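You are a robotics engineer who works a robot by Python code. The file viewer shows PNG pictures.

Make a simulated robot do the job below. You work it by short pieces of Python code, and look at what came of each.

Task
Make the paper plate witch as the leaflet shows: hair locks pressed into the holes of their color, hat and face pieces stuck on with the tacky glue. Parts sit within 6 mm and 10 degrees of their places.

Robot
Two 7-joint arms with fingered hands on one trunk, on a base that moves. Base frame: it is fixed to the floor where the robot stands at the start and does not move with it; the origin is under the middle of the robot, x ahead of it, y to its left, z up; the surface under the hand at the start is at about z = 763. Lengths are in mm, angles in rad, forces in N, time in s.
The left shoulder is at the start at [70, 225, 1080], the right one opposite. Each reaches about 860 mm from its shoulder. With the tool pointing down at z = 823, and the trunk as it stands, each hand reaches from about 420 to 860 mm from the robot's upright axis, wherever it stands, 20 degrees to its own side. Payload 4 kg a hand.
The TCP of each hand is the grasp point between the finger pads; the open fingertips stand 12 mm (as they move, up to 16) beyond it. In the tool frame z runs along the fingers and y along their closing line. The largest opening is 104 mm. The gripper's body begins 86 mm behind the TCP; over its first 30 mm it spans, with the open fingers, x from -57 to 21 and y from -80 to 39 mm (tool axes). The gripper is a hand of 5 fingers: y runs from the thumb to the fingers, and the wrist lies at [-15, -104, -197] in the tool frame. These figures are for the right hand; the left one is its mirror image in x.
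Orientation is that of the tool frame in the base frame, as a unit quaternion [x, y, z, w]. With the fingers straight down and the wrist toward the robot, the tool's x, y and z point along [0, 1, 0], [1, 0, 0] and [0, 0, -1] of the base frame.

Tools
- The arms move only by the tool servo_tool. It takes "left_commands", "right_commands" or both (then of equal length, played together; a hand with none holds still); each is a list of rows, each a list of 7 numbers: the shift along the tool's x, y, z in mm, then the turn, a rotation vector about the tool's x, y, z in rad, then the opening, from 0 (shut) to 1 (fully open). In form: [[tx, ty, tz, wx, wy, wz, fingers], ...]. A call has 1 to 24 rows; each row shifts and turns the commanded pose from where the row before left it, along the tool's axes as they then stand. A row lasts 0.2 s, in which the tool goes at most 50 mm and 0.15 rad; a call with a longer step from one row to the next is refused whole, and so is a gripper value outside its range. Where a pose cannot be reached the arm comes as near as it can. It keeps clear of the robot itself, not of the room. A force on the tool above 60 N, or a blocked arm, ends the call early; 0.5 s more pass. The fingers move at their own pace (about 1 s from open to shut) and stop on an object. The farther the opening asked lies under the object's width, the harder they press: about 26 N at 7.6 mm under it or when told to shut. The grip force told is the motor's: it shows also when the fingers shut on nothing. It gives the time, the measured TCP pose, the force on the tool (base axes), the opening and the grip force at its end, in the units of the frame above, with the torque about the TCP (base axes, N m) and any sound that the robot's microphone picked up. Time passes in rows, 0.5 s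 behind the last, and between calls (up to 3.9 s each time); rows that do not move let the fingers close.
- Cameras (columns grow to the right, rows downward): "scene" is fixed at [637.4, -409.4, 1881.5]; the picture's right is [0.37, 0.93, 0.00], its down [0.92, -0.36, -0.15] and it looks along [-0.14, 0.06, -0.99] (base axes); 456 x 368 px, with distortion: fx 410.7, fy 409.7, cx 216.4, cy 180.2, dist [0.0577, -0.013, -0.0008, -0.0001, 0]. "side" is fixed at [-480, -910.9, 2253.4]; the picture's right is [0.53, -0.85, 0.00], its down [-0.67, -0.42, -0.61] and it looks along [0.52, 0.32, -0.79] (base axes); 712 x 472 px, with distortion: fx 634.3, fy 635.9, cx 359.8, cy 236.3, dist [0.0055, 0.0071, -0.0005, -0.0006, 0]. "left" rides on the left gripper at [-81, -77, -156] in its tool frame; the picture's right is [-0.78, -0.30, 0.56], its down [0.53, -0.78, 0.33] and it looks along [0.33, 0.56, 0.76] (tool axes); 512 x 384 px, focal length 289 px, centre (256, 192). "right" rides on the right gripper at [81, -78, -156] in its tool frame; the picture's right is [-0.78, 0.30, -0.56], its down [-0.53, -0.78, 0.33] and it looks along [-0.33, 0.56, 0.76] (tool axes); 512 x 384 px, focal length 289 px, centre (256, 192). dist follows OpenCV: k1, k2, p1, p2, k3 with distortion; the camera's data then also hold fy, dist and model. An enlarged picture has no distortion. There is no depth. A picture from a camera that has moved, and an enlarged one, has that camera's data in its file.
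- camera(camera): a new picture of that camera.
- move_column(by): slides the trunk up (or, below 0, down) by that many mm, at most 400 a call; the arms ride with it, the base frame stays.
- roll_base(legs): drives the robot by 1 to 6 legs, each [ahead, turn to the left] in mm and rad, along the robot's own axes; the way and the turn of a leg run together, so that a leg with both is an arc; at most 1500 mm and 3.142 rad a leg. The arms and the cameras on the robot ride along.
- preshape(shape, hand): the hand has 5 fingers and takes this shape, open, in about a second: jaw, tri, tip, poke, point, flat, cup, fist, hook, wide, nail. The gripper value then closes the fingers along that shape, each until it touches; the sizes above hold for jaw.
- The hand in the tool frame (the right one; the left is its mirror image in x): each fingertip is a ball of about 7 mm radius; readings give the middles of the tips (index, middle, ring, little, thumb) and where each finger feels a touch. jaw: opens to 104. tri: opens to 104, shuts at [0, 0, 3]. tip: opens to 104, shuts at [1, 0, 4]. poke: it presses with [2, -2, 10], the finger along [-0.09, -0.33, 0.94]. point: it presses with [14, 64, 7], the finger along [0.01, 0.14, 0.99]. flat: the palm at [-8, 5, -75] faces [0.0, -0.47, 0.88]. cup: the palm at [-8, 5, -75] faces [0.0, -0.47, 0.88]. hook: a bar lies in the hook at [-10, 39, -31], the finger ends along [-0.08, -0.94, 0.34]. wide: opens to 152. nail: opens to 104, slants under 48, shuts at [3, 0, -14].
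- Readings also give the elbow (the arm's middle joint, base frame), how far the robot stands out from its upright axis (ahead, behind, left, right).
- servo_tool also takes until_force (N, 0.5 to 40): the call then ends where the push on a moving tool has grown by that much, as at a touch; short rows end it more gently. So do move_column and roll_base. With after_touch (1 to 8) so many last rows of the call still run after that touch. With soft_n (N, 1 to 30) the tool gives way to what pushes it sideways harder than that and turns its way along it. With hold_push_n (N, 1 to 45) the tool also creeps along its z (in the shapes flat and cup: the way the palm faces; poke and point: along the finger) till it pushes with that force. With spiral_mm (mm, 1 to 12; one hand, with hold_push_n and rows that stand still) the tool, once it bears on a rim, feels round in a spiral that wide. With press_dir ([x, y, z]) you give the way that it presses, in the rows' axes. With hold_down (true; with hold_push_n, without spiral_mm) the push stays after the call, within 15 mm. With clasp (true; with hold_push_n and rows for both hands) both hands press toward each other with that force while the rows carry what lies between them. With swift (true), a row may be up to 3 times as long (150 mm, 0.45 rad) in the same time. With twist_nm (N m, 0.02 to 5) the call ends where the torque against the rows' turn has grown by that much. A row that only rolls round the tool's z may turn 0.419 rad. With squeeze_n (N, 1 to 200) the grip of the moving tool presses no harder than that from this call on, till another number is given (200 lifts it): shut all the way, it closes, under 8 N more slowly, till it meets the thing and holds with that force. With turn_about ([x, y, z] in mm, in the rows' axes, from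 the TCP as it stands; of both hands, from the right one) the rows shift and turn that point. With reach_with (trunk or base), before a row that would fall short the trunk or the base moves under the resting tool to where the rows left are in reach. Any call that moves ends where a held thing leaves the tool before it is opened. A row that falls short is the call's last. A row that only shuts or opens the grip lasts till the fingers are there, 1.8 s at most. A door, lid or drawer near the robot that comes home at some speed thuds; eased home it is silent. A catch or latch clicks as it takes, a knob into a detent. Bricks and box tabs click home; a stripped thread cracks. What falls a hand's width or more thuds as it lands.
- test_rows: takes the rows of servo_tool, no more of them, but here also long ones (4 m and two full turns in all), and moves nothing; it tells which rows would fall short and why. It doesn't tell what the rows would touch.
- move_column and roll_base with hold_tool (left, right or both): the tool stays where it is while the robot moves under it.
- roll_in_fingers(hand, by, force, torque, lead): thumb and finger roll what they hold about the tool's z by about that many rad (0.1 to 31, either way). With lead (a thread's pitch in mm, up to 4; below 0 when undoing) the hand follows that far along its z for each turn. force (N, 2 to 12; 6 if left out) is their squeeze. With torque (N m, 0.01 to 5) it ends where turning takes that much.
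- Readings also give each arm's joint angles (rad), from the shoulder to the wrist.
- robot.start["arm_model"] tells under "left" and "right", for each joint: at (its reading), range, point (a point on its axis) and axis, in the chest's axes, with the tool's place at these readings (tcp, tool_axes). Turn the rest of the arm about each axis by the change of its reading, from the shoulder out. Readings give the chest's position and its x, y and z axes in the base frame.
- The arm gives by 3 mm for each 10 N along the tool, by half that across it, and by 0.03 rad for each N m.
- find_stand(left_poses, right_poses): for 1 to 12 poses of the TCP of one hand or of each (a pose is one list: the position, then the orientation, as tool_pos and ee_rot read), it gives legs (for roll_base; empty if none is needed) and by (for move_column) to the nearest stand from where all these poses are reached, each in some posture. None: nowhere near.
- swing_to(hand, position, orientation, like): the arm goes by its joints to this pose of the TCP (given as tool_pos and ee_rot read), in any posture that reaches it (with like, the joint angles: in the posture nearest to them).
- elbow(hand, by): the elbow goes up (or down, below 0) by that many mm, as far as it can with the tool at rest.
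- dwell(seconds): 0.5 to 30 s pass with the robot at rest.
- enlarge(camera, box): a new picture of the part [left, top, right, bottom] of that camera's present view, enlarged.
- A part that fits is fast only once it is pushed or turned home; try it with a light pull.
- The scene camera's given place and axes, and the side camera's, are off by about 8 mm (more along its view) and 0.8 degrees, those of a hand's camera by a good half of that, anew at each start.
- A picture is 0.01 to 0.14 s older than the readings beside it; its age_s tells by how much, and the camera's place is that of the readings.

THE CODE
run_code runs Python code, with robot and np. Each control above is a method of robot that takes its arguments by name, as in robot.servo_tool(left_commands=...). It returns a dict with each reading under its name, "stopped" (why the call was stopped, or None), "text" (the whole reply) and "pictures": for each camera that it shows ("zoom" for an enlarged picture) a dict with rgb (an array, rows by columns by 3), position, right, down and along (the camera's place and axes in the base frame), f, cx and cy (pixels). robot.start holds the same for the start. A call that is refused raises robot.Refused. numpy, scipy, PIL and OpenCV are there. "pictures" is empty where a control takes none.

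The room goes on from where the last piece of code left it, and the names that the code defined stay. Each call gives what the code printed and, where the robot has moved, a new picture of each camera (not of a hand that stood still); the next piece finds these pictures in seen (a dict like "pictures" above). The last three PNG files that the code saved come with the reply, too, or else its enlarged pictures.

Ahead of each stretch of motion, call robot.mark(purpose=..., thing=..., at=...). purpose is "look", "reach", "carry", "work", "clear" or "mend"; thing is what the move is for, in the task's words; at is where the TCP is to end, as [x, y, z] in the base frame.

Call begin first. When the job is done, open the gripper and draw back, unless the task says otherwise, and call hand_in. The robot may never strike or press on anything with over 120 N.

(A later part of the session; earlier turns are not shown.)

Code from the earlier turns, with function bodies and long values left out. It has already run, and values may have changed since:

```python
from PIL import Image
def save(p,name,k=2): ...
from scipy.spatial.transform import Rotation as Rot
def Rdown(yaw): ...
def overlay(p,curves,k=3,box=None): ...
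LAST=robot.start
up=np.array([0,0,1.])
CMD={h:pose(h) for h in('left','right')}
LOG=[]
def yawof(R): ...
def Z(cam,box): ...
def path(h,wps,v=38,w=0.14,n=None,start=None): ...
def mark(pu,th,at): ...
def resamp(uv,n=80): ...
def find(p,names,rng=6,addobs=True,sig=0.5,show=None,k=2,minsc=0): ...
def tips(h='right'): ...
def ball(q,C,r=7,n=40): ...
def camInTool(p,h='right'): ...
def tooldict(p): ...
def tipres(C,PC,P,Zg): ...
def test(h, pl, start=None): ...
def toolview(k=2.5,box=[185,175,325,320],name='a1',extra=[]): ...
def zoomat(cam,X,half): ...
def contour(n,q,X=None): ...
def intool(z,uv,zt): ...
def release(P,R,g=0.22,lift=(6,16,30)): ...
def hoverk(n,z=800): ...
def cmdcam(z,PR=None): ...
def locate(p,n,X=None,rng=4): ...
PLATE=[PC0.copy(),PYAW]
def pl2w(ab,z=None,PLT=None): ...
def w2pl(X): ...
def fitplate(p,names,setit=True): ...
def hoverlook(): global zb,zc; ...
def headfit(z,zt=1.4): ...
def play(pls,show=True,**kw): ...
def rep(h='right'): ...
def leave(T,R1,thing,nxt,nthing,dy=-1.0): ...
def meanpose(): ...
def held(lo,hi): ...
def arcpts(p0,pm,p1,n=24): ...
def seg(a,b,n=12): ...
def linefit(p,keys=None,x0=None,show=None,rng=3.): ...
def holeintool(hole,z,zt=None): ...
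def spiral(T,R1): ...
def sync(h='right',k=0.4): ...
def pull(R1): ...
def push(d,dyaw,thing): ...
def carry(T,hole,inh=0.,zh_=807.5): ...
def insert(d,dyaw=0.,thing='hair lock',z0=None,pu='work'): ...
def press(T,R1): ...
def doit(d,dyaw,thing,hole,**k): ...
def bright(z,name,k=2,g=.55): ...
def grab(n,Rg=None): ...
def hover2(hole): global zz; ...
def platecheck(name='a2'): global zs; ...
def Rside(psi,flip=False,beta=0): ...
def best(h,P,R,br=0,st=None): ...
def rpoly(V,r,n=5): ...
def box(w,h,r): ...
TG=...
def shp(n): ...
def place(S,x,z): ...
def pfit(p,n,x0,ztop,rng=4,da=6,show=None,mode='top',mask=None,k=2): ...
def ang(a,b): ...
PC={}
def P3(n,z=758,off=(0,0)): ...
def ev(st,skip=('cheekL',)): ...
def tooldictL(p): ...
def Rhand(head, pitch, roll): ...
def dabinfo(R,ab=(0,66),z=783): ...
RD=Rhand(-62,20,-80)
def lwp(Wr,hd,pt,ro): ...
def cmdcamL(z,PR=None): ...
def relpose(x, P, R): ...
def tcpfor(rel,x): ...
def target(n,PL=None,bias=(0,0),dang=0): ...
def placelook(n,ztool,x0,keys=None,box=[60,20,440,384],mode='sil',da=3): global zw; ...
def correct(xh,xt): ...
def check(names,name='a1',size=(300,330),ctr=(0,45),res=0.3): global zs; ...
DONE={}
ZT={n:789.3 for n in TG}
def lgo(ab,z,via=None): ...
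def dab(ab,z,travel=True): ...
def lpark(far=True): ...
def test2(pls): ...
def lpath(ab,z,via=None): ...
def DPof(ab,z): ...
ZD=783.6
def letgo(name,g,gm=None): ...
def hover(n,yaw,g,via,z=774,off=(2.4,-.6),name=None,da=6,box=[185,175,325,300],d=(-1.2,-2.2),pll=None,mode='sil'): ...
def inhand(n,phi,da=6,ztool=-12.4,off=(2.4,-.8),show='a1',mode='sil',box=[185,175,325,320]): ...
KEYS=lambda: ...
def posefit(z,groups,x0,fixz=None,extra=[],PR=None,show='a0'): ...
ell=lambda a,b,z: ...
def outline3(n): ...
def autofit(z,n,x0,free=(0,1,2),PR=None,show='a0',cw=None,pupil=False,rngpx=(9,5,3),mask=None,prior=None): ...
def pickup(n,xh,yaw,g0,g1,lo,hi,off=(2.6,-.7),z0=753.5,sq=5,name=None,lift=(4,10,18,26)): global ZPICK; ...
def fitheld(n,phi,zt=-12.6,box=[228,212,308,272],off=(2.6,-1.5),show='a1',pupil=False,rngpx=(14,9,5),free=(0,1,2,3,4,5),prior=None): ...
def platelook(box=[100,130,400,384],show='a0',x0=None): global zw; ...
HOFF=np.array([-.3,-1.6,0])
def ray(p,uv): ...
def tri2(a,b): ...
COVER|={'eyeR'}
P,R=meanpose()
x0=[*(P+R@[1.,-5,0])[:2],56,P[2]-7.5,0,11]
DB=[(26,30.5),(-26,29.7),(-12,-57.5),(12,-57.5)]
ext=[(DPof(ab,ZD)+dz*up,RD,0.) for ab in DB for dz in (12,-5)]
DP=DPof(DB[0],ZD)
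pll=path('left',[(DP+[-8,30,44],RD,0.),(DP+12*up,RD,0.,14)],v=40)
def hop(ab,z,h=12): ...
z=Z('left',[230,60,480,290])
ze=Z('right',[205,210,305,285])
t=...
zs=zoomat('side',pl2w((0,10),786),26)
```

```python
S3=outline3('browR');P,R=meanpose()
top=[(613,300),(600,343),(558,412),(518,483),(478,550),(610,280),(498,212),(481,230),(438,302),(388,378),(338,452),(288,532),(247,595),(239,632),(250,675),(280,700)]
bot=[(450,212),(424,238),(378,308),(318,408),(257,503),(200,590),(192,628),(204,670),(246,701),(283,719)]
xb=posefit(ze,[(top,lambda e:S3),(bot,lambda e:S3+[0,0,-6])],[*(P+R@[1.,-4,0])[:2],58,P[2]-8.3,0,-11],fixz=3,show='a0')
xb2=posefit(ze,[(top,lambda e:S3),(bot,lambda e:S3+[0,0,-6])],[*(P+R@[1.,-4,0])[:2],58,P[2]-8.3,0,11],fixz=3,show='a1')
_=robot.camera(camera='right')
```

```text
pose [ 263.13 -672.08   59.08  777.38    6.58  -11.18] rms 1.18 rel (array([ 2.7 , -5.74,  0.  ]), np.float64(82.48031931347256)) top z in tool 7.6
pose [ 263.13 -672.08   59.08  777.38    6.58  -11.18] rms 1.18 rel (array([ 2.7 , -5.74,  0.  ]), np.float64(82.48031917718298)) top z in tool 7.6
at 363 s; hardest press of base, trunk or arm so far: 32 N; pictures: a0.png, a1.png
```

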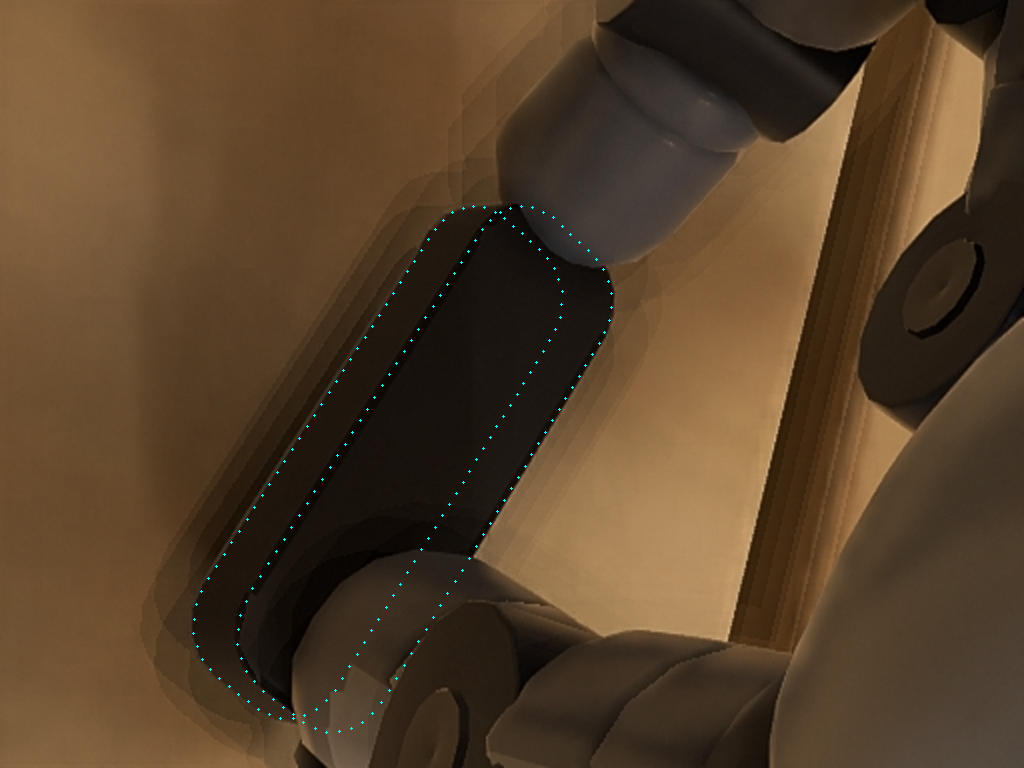

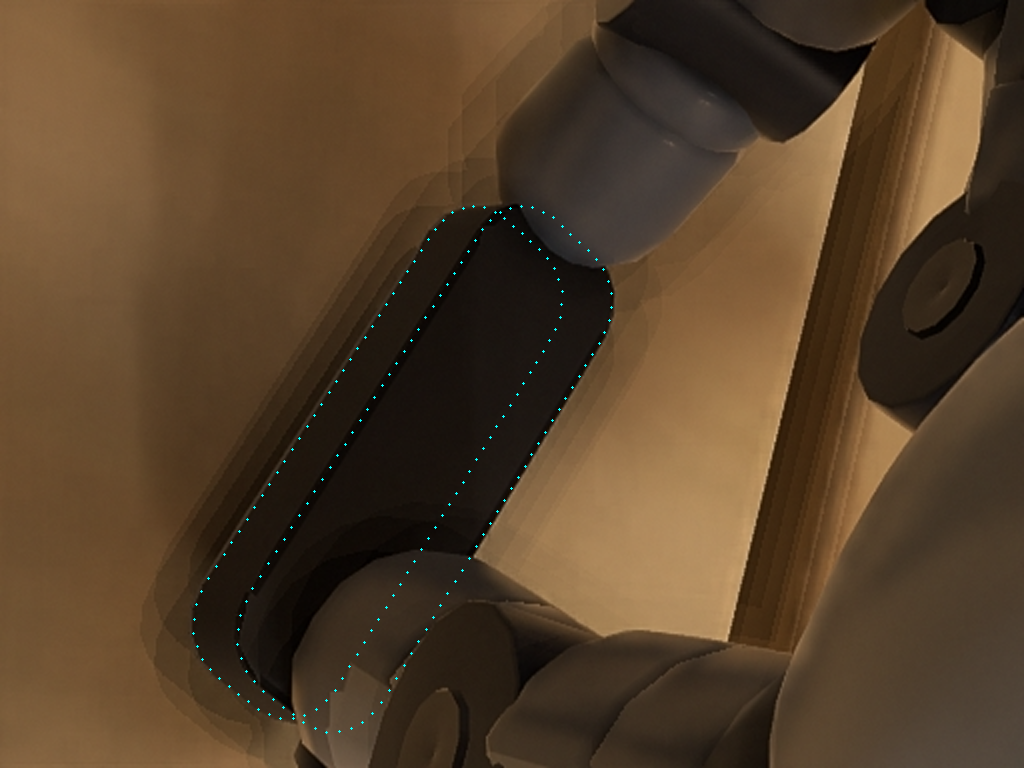

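```python
sync('right',.4)
def RT(yaw,t): return Rdown(yaw)@Rot.from_rotvec([np.radians(t),0,0]).as_matrix()
eB=np.array([2.3,-5.4,8.3]);xt=target('browL',bias=(-.3,-1.3))+[*HOFF[:2],0];R1=RT(xt[2]-82.5+180,6);T=(np.r_[xt[:2],0]-R1@eB)*[1,1,0];print(T,yawof(R1))
P,R=CMD['right'];gB=.2
pll=lpark(True)
plr=path('right',[(P+[10,12,30],Rdown(-16),gB,18),(np.array([400,-490,838.]),RT(24,3),gB,36),(T+[-14,-20,832],R1,gB,30),(T+[-1,-2,820],R1,gB,18),(T+811*up,R1,gB,10)],v=34,w=.125)
t=test2({'right':plr,'left':pll});print(t[:300],len(plr),len(pll));assert t.startswith('every')
for i in range(0,max(len(plr),len(pll)),3):
    a=plr[min(i,len(plr)-1)][0];b=pll[min(i,len(pll)-1)][0];print(i,round(np.linalg.norm(a-b)),end='; ')
mark('carry','brow',T+798*up)
r=play({'right':plr,'left':pll});print(r['right_fingertips'])
PL=platelook(box=[100,100,420,384])
ze=Z('right',[205,210,305,285]);P,R=meanpose()
def brow_overlay(ze,xb0,PR0,show='a1'):
    # carry the fitted in-hand pose over to the present hand pose
    P0,R0=PR0;P,R=meanpose();c,s=np.cos(np.radians(xb0[2])),np.sin(np.radians(xb0[2]));M=np.array([[s,c,0],[-c,s,0],[0,0,1]])@Rot.from_rotvec(np.radians([xb0[4],xb0[5],0])).as_matrix()
    f=lambda S:((S@M.T+[xb0[0],xb0[1],xb0[3]]-P0)@R0)@R.T+P
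    Image.fromarray(overlay(cmdcam(ze,(P,R)),[(f(S3),(0,255,255)),(f(S3+[0,0,-6]),(255,255,0))],2)).save(show+'.png');u=R@R0.T@M[:,1]
    return f(np.zeros((1,3)))[0],np.degrees(np.arctan2(u[1],u[0]))
PRB=((np.array([267.25,-676.98,786.9])+np.array([267.4,-676.5,783.5]))/2,Rdown(-23.4))
print(brow_overlay(ze,xb,PRB),P+R@eB,target('browL',PL))
```

```text
[ 504.76 -316.43    0.  ] 54.555821930221796
every row is in reach 17 12
0 394; 3 413; 6 432; 9 456; 12 452; 15 406; t=366.4 stop=None right P=[ 505.5 -316.7  809.1] yaw=54.4 d=[ 0.74 -0.27 -1.9 ] F=[-0.3, 0.6, -0.2] op=22.5 gf=2.5 {'left_touch': [[-8.8, 17.8, 3.8], [9.2, 17.7, 2.5], None, None, [-0.6, -20.5, 3.7]], 'right_touch': [[1.7, 13.3, 4.2], None, None, None, [2.5, -22.4, 11.8]]}
t=366.4 stop=None left P=[569.8  59.5 949.1] yaw=-87.4 d=[-0.2 -0.5 -0.9] F=[-0.2, 0.1, -1.1] op=30.9 gf=11.5 {'left_touch': [[-8.8, 17.8, 3.8], [9.2, 17.7, 2.5], None, None, [-0.6, -20.5, 3.7]], 'right_touch': [[1.7, 13.3, 4.2], None, None, None, [2.5, -22.4, 11.8]]}
[[0.0, 17.4, 3.9], [-7.9, -4.3, -52.7], [-24.8, -5.9, -60.3], [-37.0, -7.1, -66.1], [-0.1, -19.7, 3.5]]
linefit [ 459.21 -331.5   -24.92] score 39.5
plate offset [-2.34 -1.6   0.02]
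(array([ 499.24, -320.34,  802.87]), np.float64(137.03609794944722)) [ 499.64 -320.32  802.36] [ 498.28 -320.98  -42.92]
at 366 s; hardest press of base, trunk or arm so far: 32 N; pictures: scene, right, left, side, a0.png, a1.png
```

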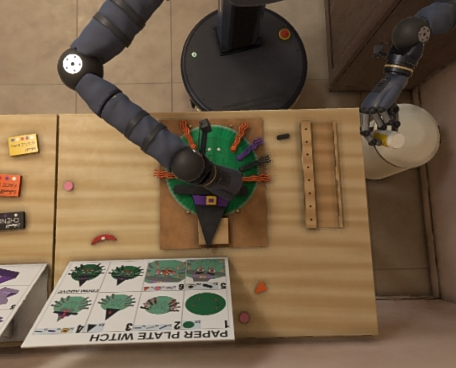

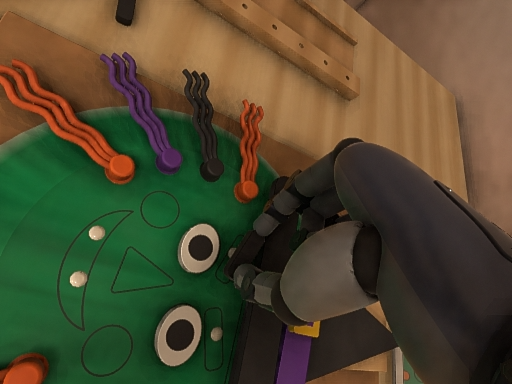

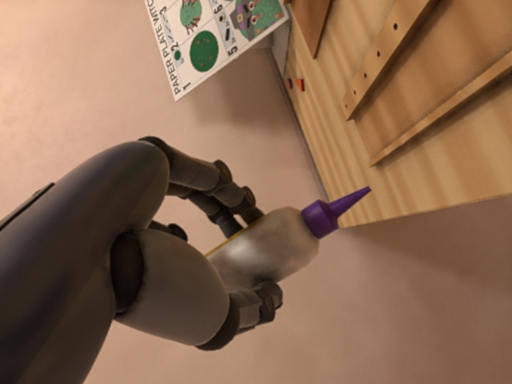

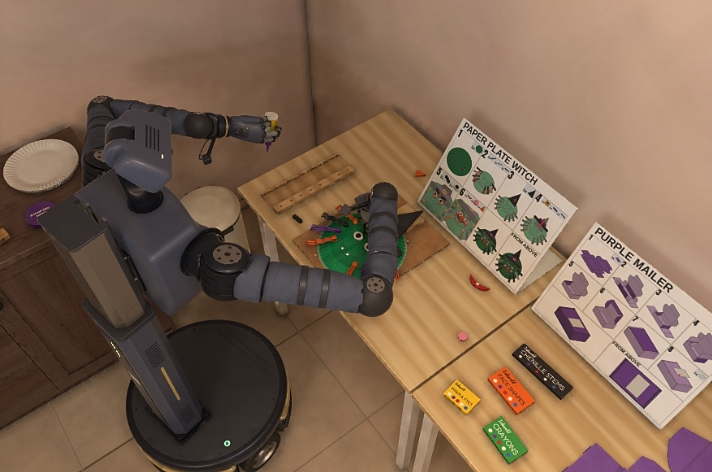

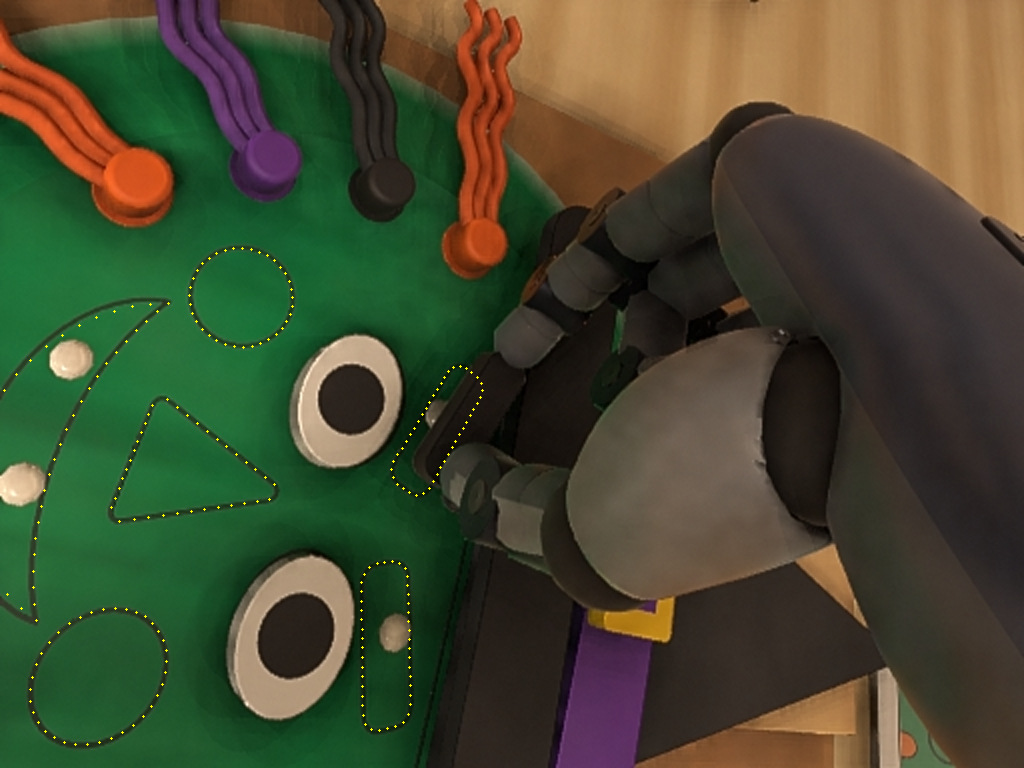

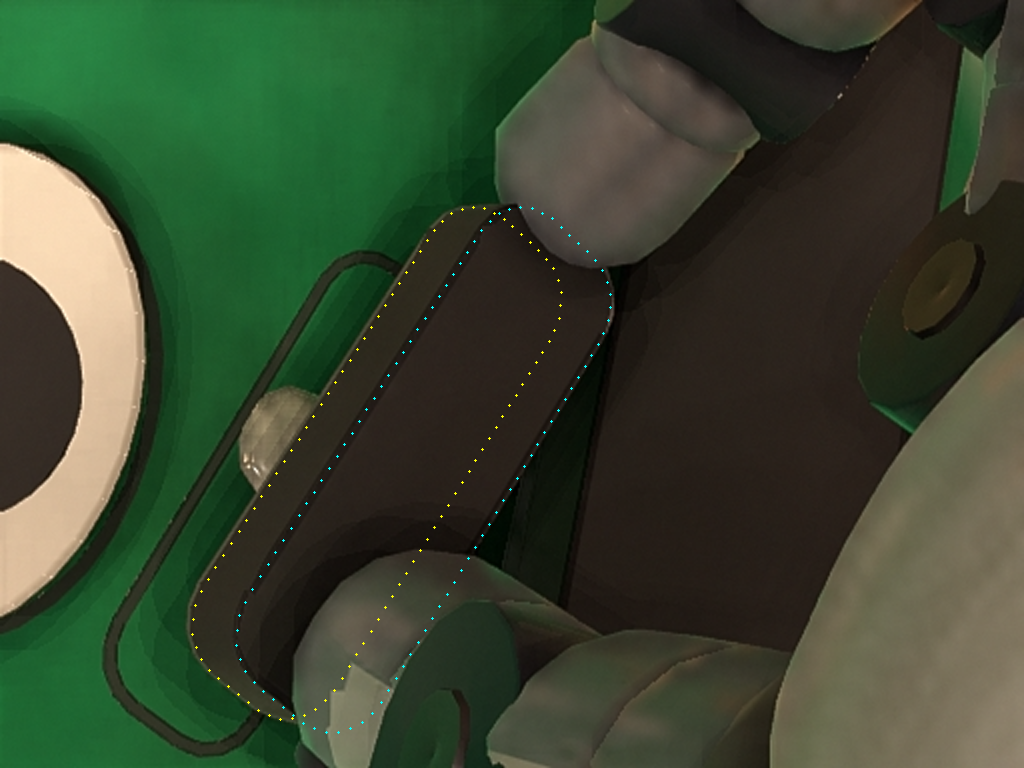

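```python
xt=target('browL',PL,bias=(0,-1.3));P,R=meanpose();T=(CMD['right'][0]+np.r_[xt[:2]-[499.4,-320.3],0])*[1,1,0];R1=CMD['right'][1]
play({'right':[(T+z*up,R1,gB) for z in (807.5,804)]},show=False)
r=play({'right':[(T+z*up,R1,gB) for z in (802,800.5,799,797.5,796,794.5)]},until_force=1.8);print(r['right_fingertips'])
PL=platelook(box=[100,100,420,384],show=None);ze=Z('right',[205,210,305,285]);P,R=meanpose()
print(brow_overlay(ze,xb,PRB),P+R@eB,target('browL',PL))
```

```text
t=368.8 stop=stopped in row 6 (ri right P=[ 502.4 -315.3  796.8] yaw=54.4 d=[-0.06  1.27  0.  ] F=[-0.3, -0.2, 1.0] op=22.3 gf=3.8 {'left_touch': [[-10.0, 18.4, 3.6], [8.9, 17.7, 3.0], None, None, [0.1, -19.9, 2.8]], 'right_touch': [[0.9, 13.2, 4.6], None, None, None, [1.8, -21.1, 11.2]]}
[[0.0, 17.4, 3.9], [-7.9, -4.3, -52.7], [-24.8, -5.9, -60.3], [-37.0, -7.1, -66.1], [-0.1, -19.7, 3.5]]
linefit [ 459.01 -331.87  -24.88] score 37.6
plate offset [-2.54 -1.97  0.06]
(array([ 496.54, -319.71,  789.62]), np.float64(137.03609794944722)) [ 496.94 -319.68  789.11] [ 498.07 -321.33  -42.88]
at 369 s; hardest press of base, trunk or arm so far: 32 N; pictures: scene, right, side, a1.png
```

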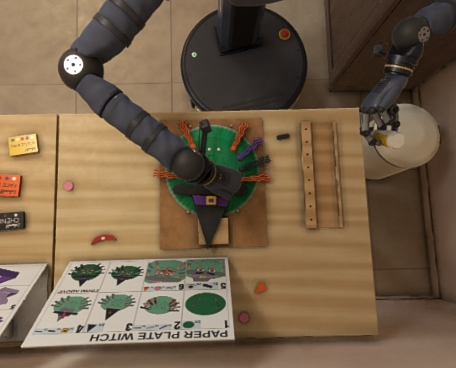

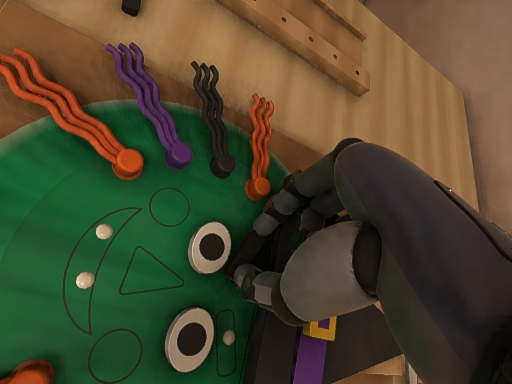

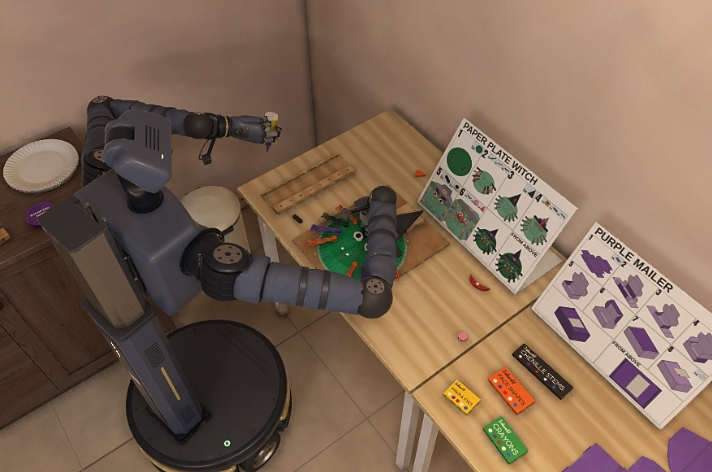

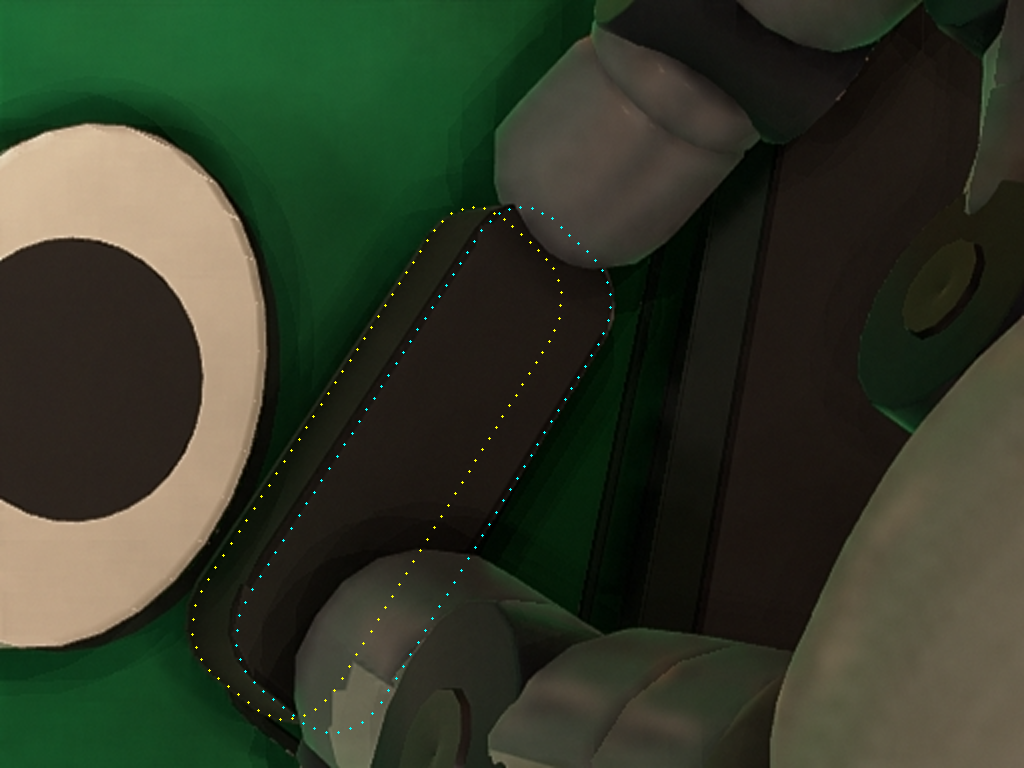

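```python
P,R=CMD['right'];mark('clear','brow',P+25*up)
play({'right':[(P,R,.30),(P+.5*up,R,.30),(P+3*up,R,.30),(P+11*up,R,.30)]},show=False)
COVER|={'browL'}
Rb=Rdown(70.3);B=P3('browL',0)+[-1.5,-1.5,0]-Rb@np.array([1.3,-1.5,0]);print(w2pl(B))
mark('reach','brow',B+773*up)
pl=path('right',[(P+[-4,12,32],RT(57,4),.34,20),(B+[10,-45,828],Rb,.44,40),(B+[1,-5,810],Rb,.44,24),(B+793*up,Rb,.44,14)],v=36);t=test('right',pl);assert t.startswith('every'),t
r=play({'right':pl});print(r['right_fingertips'])
check(['browL'],size=(200,200),ctr=(0,10),res=.2)
ze=Z('right',[195,215,295,290])
x=autofit(ze,'browL',[*(PC['browL']+[-1.5,-1.5,0]),767.5,0,0],free=(0,1,2),show='a0',rngpx=(16,9,5,3))
```

```text
[-193.91 -106.32]
t=373.0 stop=None right P=[ 449.  -110.7  792.9] yaw=70.1 d=[ 2.08 -1.46 -0.1 ] F=[-0.2, 0.2, 0.0] op=44.8 gf=0.1 {'left_touch': [[-9.5, 18.3, 4.8], [9.5, 18.4, 3.3], None, None, [0.1, -19.9, 3.9]]}
[[-0.3, 30.2, 4.0], [-9.1, -3.5, -47.5], [-24.8, -6.6, -56.0], [-36.8, -8.7, -61.2], [-0.2, -31.3, 2.6]]
linefit [ 460.15 -329.21  -24.88] score 24.6
browL off [-1.37 -4.39] angle -8.5 score 6.0
fit [ 448.08 -111.3   -12.22  767.5     0.      0.  ] inl 41 / 100 rel (array([-0.56, -1.21,  0.  ]), np.float64(-82.51791706306312)) ztool 25.5
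at 373 s; hardest press of base, trunk or arm so far: 32 N; pictures: scene, right, side, a1.png, a0.png
```

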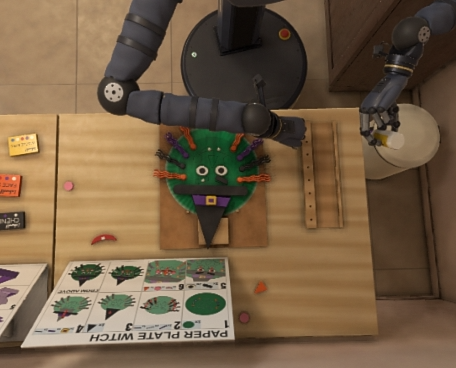

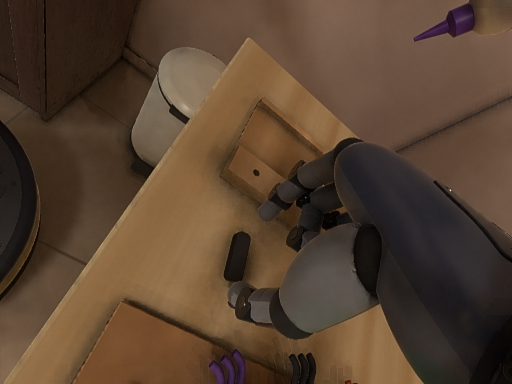

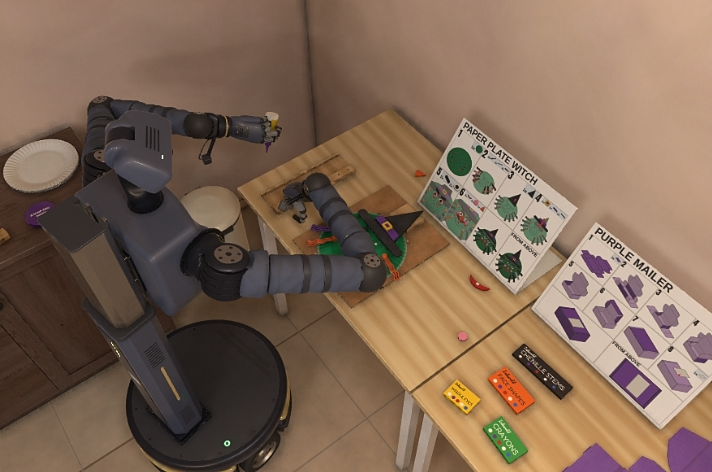

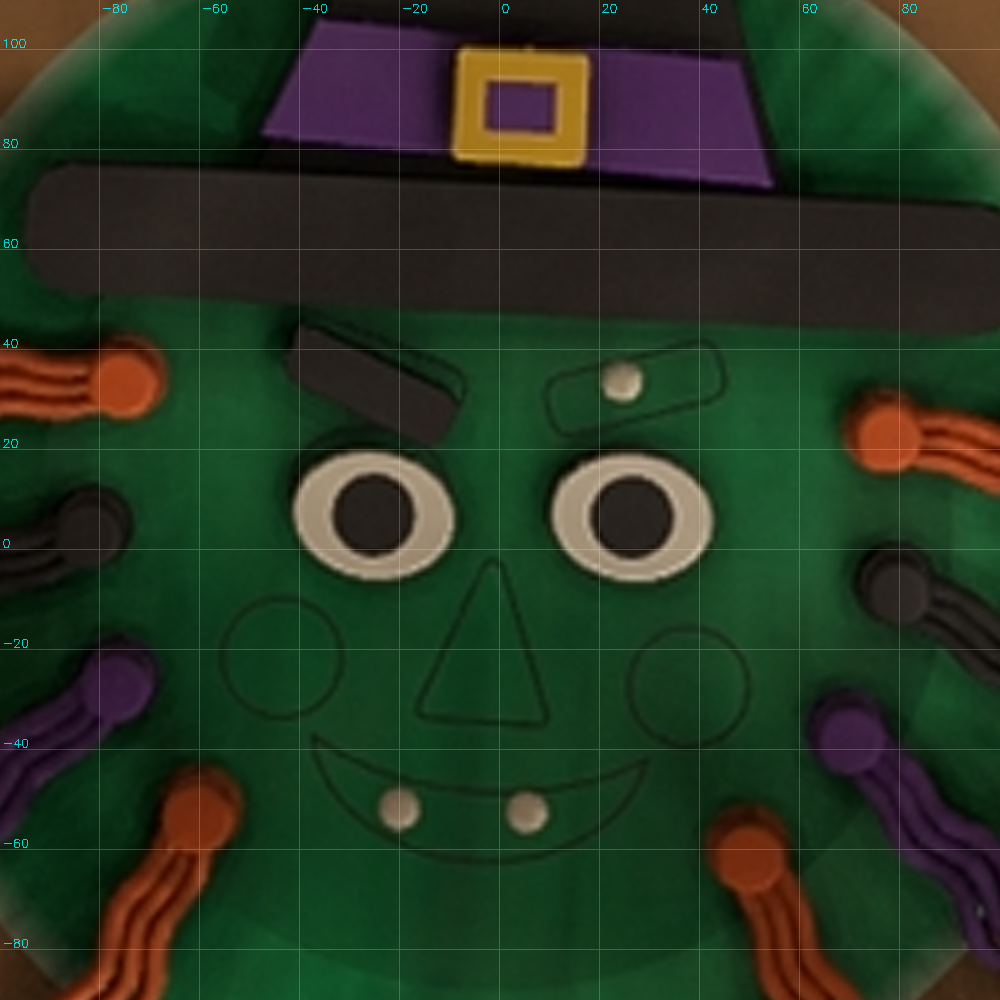

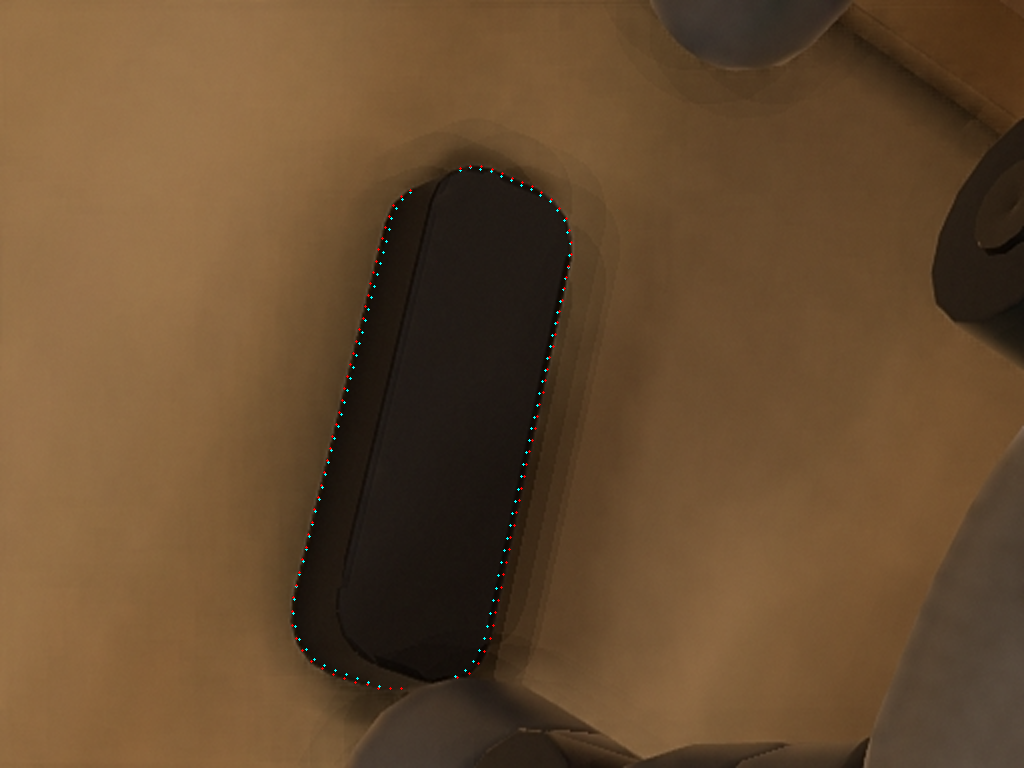

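```python
def fine(n,x0=None,half=12,show='a1',pupil=False,zt=None):
    t=target(n);x0=t if x0 is None else x0;z=zoomat('scene',np.r_[t[:2],786.],half)
    import io,contextlib
    with contextlib.redirect_stdout(io.StringIO()):
        xx=autofit(z,n,[*x0,zt or ZT[n],0,0],free=(0,1) if 'cheek' in n else (0,1,2),cw=z,show=show,rngpx=(8,5,3,2),pupil=pupil)
    d=w2pl(xx[:2])-TG[n][0];print(n,'off',d,round(np.linalg.norm(d),1),'angle',round(xx[2]-t[2],1));DONE[n]=np.r_[w2pl(xx[:2]),xx[2]-PLATE[1]];return xx
zp=zoomat('scene',pl2w((0,-10),784),28);xp=linefit(zp,KEYS(),show='a2');PLATE[:]=[np.array([xp[0],xp[1],783.4]),xp[2]]
xx=fine('browL',target('browL',bias=(-1.4,-3),dang=-5))
fine('eyeL',target('eyeL',bias=(1.4,-4.4),dang=-4),show=None,pupil=True);fine('eyeR',target('eyeR',bias=(1,-1),dang=-1),show=None,pupil=True)
```

```text
linefit [ 460.61 -329.1   -24.9 ] score 38.0
browL off [-0.94 -2.38] 2.6 angle -3.3
eyeL off [ 1.37 -4.09] 4.3 angle -5.0
eyeR off [ 0.92 -0.93] 1.3 angle -4.0
at 373 s; hardest press of base, trunk or arm so far: 32 N; pictures: a2.png, a1.png
```

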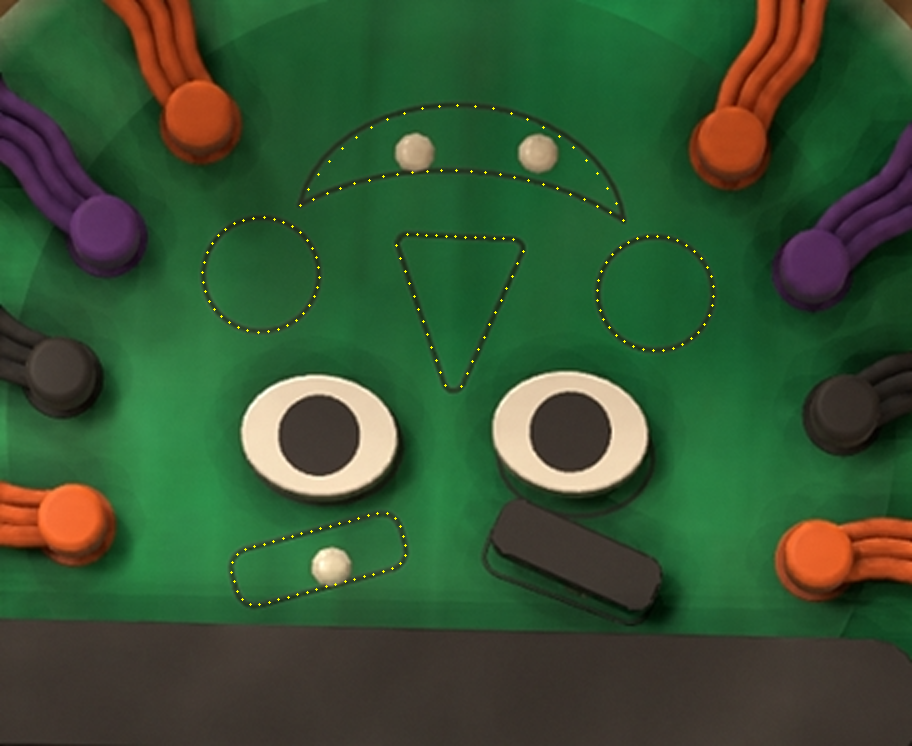

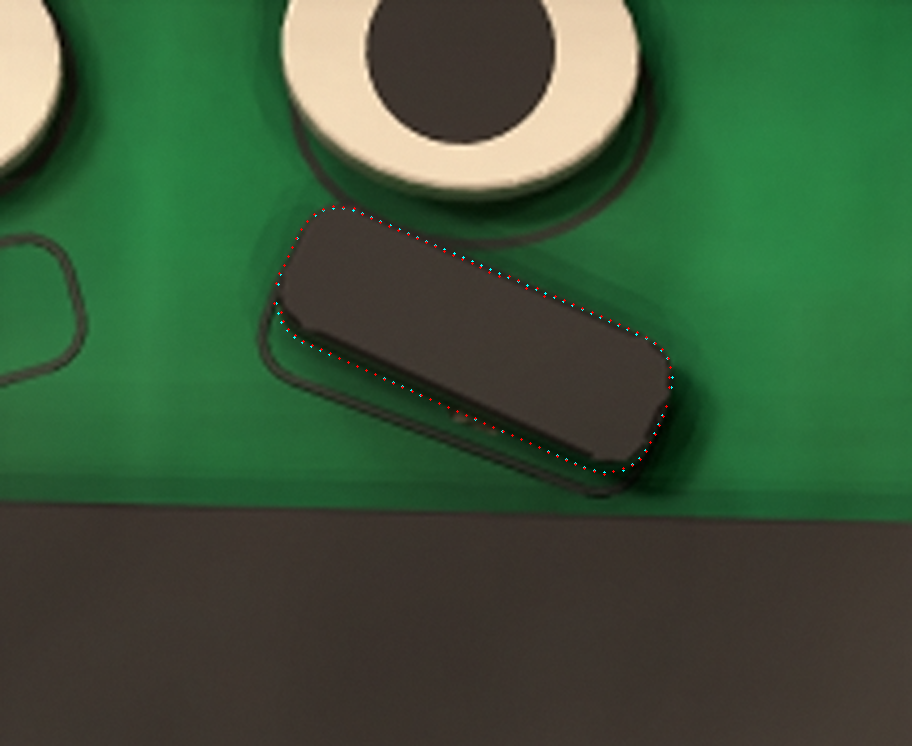

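```python
pr=robot.camera(camera='right')['pictures']['right'];P,R=meanpose();cw=cmdcam(pr,(P,R))
zz=Z('right',[200,120,340,240]);save(zz,'a0',2)
for uv in((222,177),(262,204)):
    o,d=ray(cw,uv);X=o+d*(761.5-o[2])/d[2];print(R.T@(X-P))
zs=zoomat('side',np.array([450,-90,780.]),34);save(zs,'a1',1.5)
```

```text
[35.04 50.91 31.45]
[-6.2  51.   31.45]
at 373 s; hardest press of base, trunk or arm so far: 32 N; pictures: a0.png, a1.png
```

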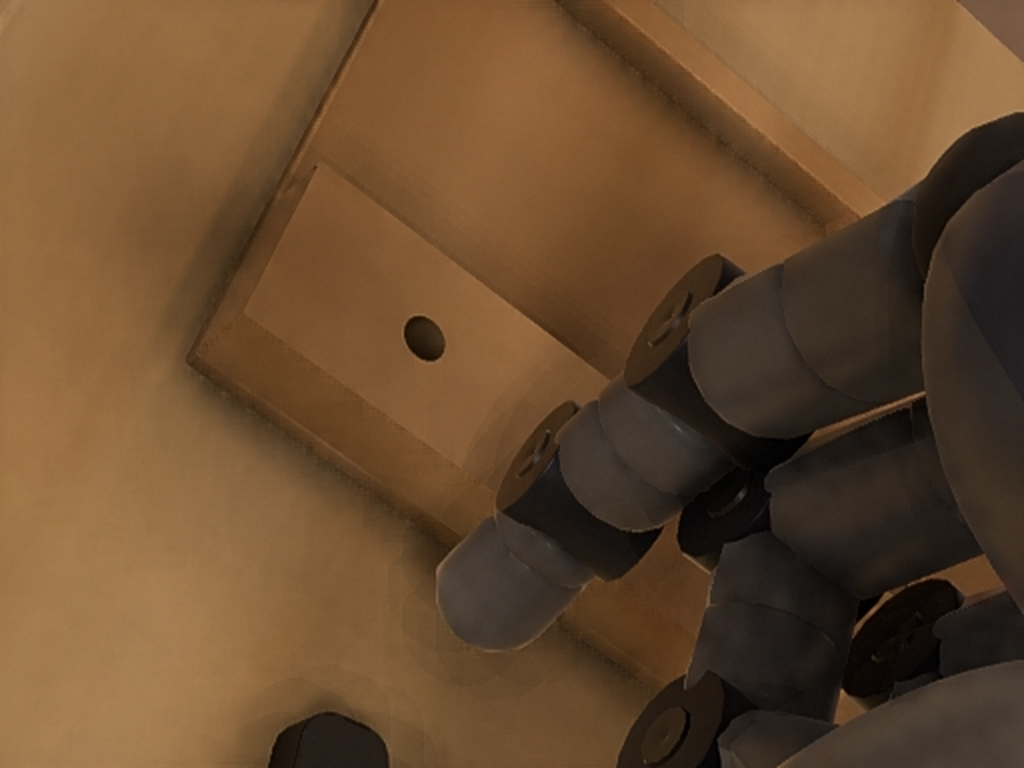

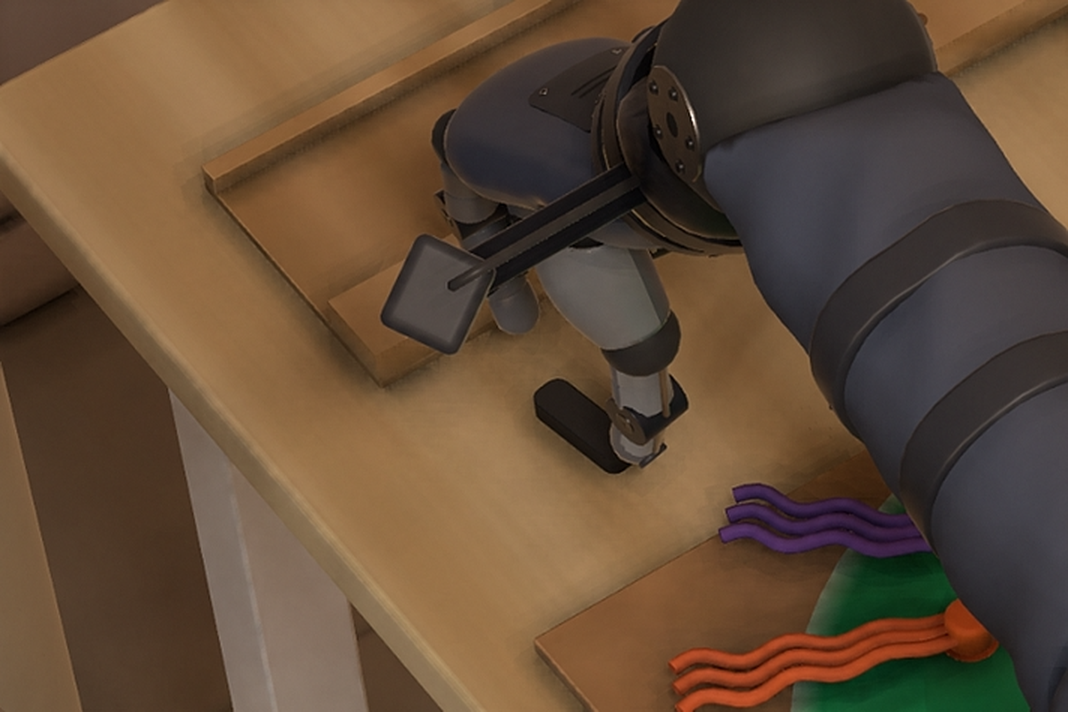

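```python
def pickT(n,x,yaw,g0,g1,lo,hi,off=(1.3,-1.3),name=None,zs_=(786,781,777),sq=5,push=4,lift=(3,8,14),tilt=0):
    Rb=RT(yaw,tilt);P,_=meanpose();T=(np.r_[x[:2],0]-Rb@np.array([*off,5.7])+CMD['right'][0]-P)*[1,1,0]
    play({'right':[(T+z*up,Rb,g0) for z in zs_]},show=False)
    r=play({'right':[(T+z*up,Rb,g0) for z in (774,772,770.5,769,767.5,766,764.5)]},until_force=3);print(r['right_fingertips'])
    P,R=CMD['right'];mark('carry',name or n,P+25*up)
    r=play({'right':[(P,R,g1)]*2},squeeze_n=sq,hold_push_n=push);print(r['right_fingertips'])
    if held(lo,hi):
        P=CMD['right'][0];r=play({'right':[(P+dz*up,R,g1) for dz in lift]});print(r['right_fingertips'])
    return held(lo,hi)
ok=pickT('browL',x,70.0,.44,.2,28,42,name='brow');print(ok)
ze=Z('right',[205,210,305,285]);save(ze,'a1',2)
```

```text
t=375.3 stop=stopped in row 4 (ri right P=[ 450.  -108.7  771.3] yaw=70.2 d=[1.29 1.09 0.  ] F=[-0.1, 0.3, -0.1] op=45.1 gf=0.0 {'left_touch': [[-9.3, 17.5, 3.9], [9.4, 16.6, 4.4], None, None, [0.0, -19.6, 3.8]], 'right_touch': [[2.7, 31.8, 12.7], None, None, None, None]}
[[-0.3, 30.2, 4.0], [-9.1, -3.5, -47.5], [-24.8, -6.6, -56.0], [-36.8, -8.7, -61.2], [-0.2, -31.3, 2.6]]
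t=377.0 stop=None right P=[ 450.3 -108.2  771.1] yaw=70.1 d=[1.59 1.59 0.  ] F=[1.6, -1.0, 4.4] op=32.9 gf=4.6 {'left_touch': [[-8.2, 18.1, 4.0], [9.1, 17.1, 4.5], None, None, [-0.3, -20.0, 3.9]], 'right_touch': [[2.0, 19.7, 7.1], None, None, None, [0.1, -17.9, 5.0]]}
[[-0.3, 21.9, 3.6], [-8.6, -2.7, -56.9], [-25.7, -5.5, -64.2], [-36.9, -6.7, -68.9], [-0.4, -22.7, 2.8]]
t=378.1 stop=None right P=[ 448.3 -109.4  783. ] yaw=70.2 d=[-0.41  0.39 -2.1 ] F=[0.7, -0.6, 0.1] op=27.3 gf=3.5 {'left_touch': [[-9.1, 17.8, 4.9], [9.5, 17.2, 3.6], None, None, [-0.2, -19.6, 3.9]], 'right_touch': [[1.8, 13.5, 4.3], None, None, None, [1.3, -21.1, 11.2]]}
[[-0.1, 18.7, 2.6], [-8.9, -3.0, -56.4], [-24.6, -5.1, -61.8], [-36.9, -6.7, -68.9], [-0.3, -19.1, 3.3]]
True
at 378 s; hardest press of base, trunk or arm so far: 32 N; pictures: scene, right, side, a1.png
```

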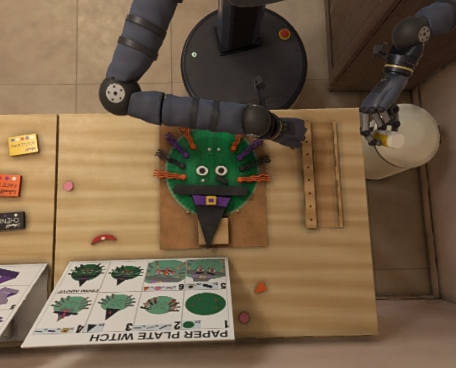

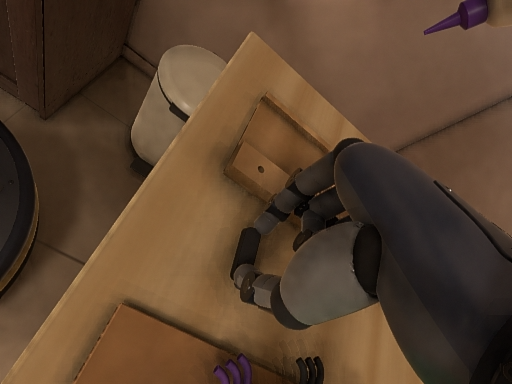

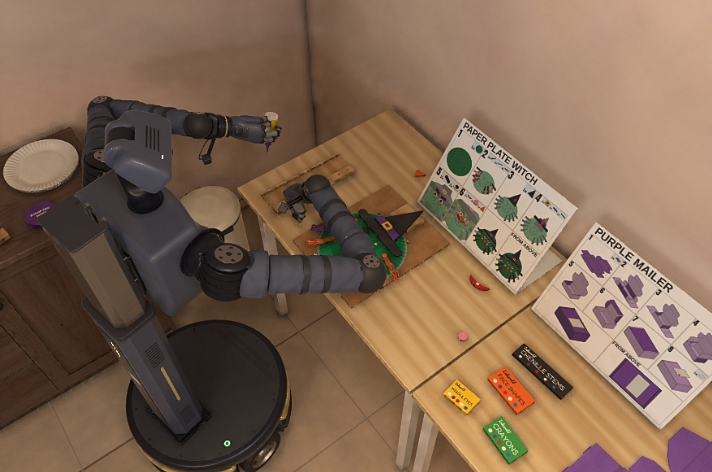

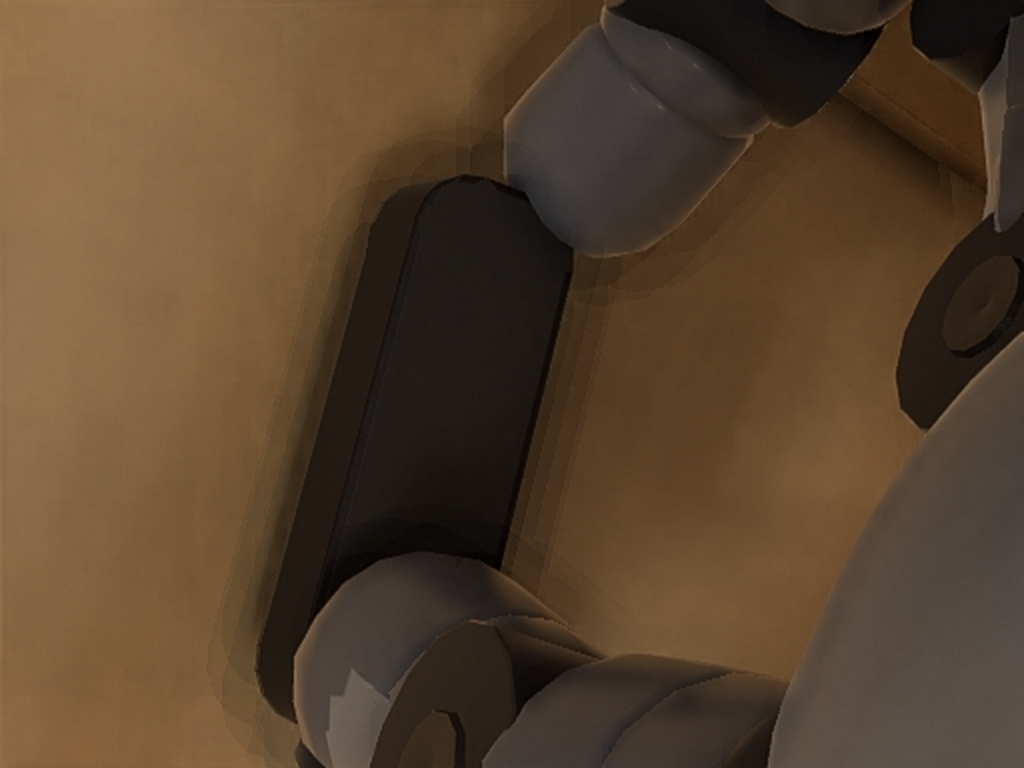

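```python
P,R=meanpose();PRB=(P.copy(),R.copy())
top=[(571,275),(552,350),(533,430),(515,505),(502,562),(440,183),(468,175),(500,182),(522,192),(418,220),(398,290),(376,375),(354,460),(332,545),(318,605)]
bot=[(400,189),(375,218),(355,290),(330,380),(305,480),(278,585),(258,665),(264,700),(290,720)]
xb=posefit(ze,[(top,lambda e:S3),(bot,lambda e:S3+[0,0,-6])],[*(P+R@[2.,-5,0])[:2],-12,P[2]-8.3,0,11],fixz=3,show=None)
eB=R.T@(np.array([xb[0],xb[1],xb[3]])-P);relB=xb[2]-yawof(R);print(eB,relB)
sync('right',.4)
xt=target('browR',bias=(.3,-.3))+[-1.8,-2,0];R1=RT(xt[2]-relB,6);T=(np.r_[xt[:2],0]-R1@eB)*[1,1,0];print(T,yawof(R1))
P,R=CMD['right']
pl=path('right',[(P+[2,-8,32],R,gB,16),(np.array([462,-215,836.]),RT(72,3),gB,36),(T+[-3,14,830],R1,gB,32),(T+[0,2,820],R1,gB,18),(T+811*up,R1,gB,10)],v=34,w=.125)
t=test('right',pl);assert t.startswith('every'),t
mark('carry','brow',T+797*up)
r=play({'right':pl});print(r['right_fingertips'])
PL=platelook(box=[70,60,420,384])
ze=Z('right',[205,210,305,285]);P,R=meanpose();print(brow_overlay(ze,xb,PRB),target('browR',PL))
```

```text
pose [ 444.37 -113.77   -8.36  776.9     0.53   11.12] rms 1.29 rel (array([ 2.46, -5.33,  0.  ]), np.float64(-78.35741286901202)) top z in tool 7.2
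[ 2.46 -5.33  7.15] -78.35741286901202
[ 479.84 -362.92    0.  ] 71.456848460301
t=380.9 stop=None right P=[ 477.9 -363.7  810.3] yaw=71.4 d=[-1.94 -0.78 -0.7 ] F=[0.6, -0.2, 0.4] op=24.8 gf=3.2 {'left_touch': [[-8.8, 18.0, 4.2], [8.5, 17.8, 3.8], None, None, [0.9, -19.8, 4.2]], 'right_touch': [[1.0, 12.6, 3.1], None, None, None, [1.4, -21.2, 12.3]]}
[[-0.4, 18.7, 3.2], [-9.2, -3.2, -53.6], [-25.0, -6.2, -60.9], [-36.4, -7.3, -67.0], [-0.3, -19.1, 3.3]]
linefit [ 459.53 -332.15  -24.96] score 30.0
plate offset [-1.08 -3.05 -0.06]
(array([ 474.61, -368.27,  804.09]), np.float64(-6.959659608847947)) [ 476.66 -368.8    -6.96]
at 381 s; hardest press of base, trunk or arm so far: 32 N; pictures: scene, right, side, a0.png, a1.png
```

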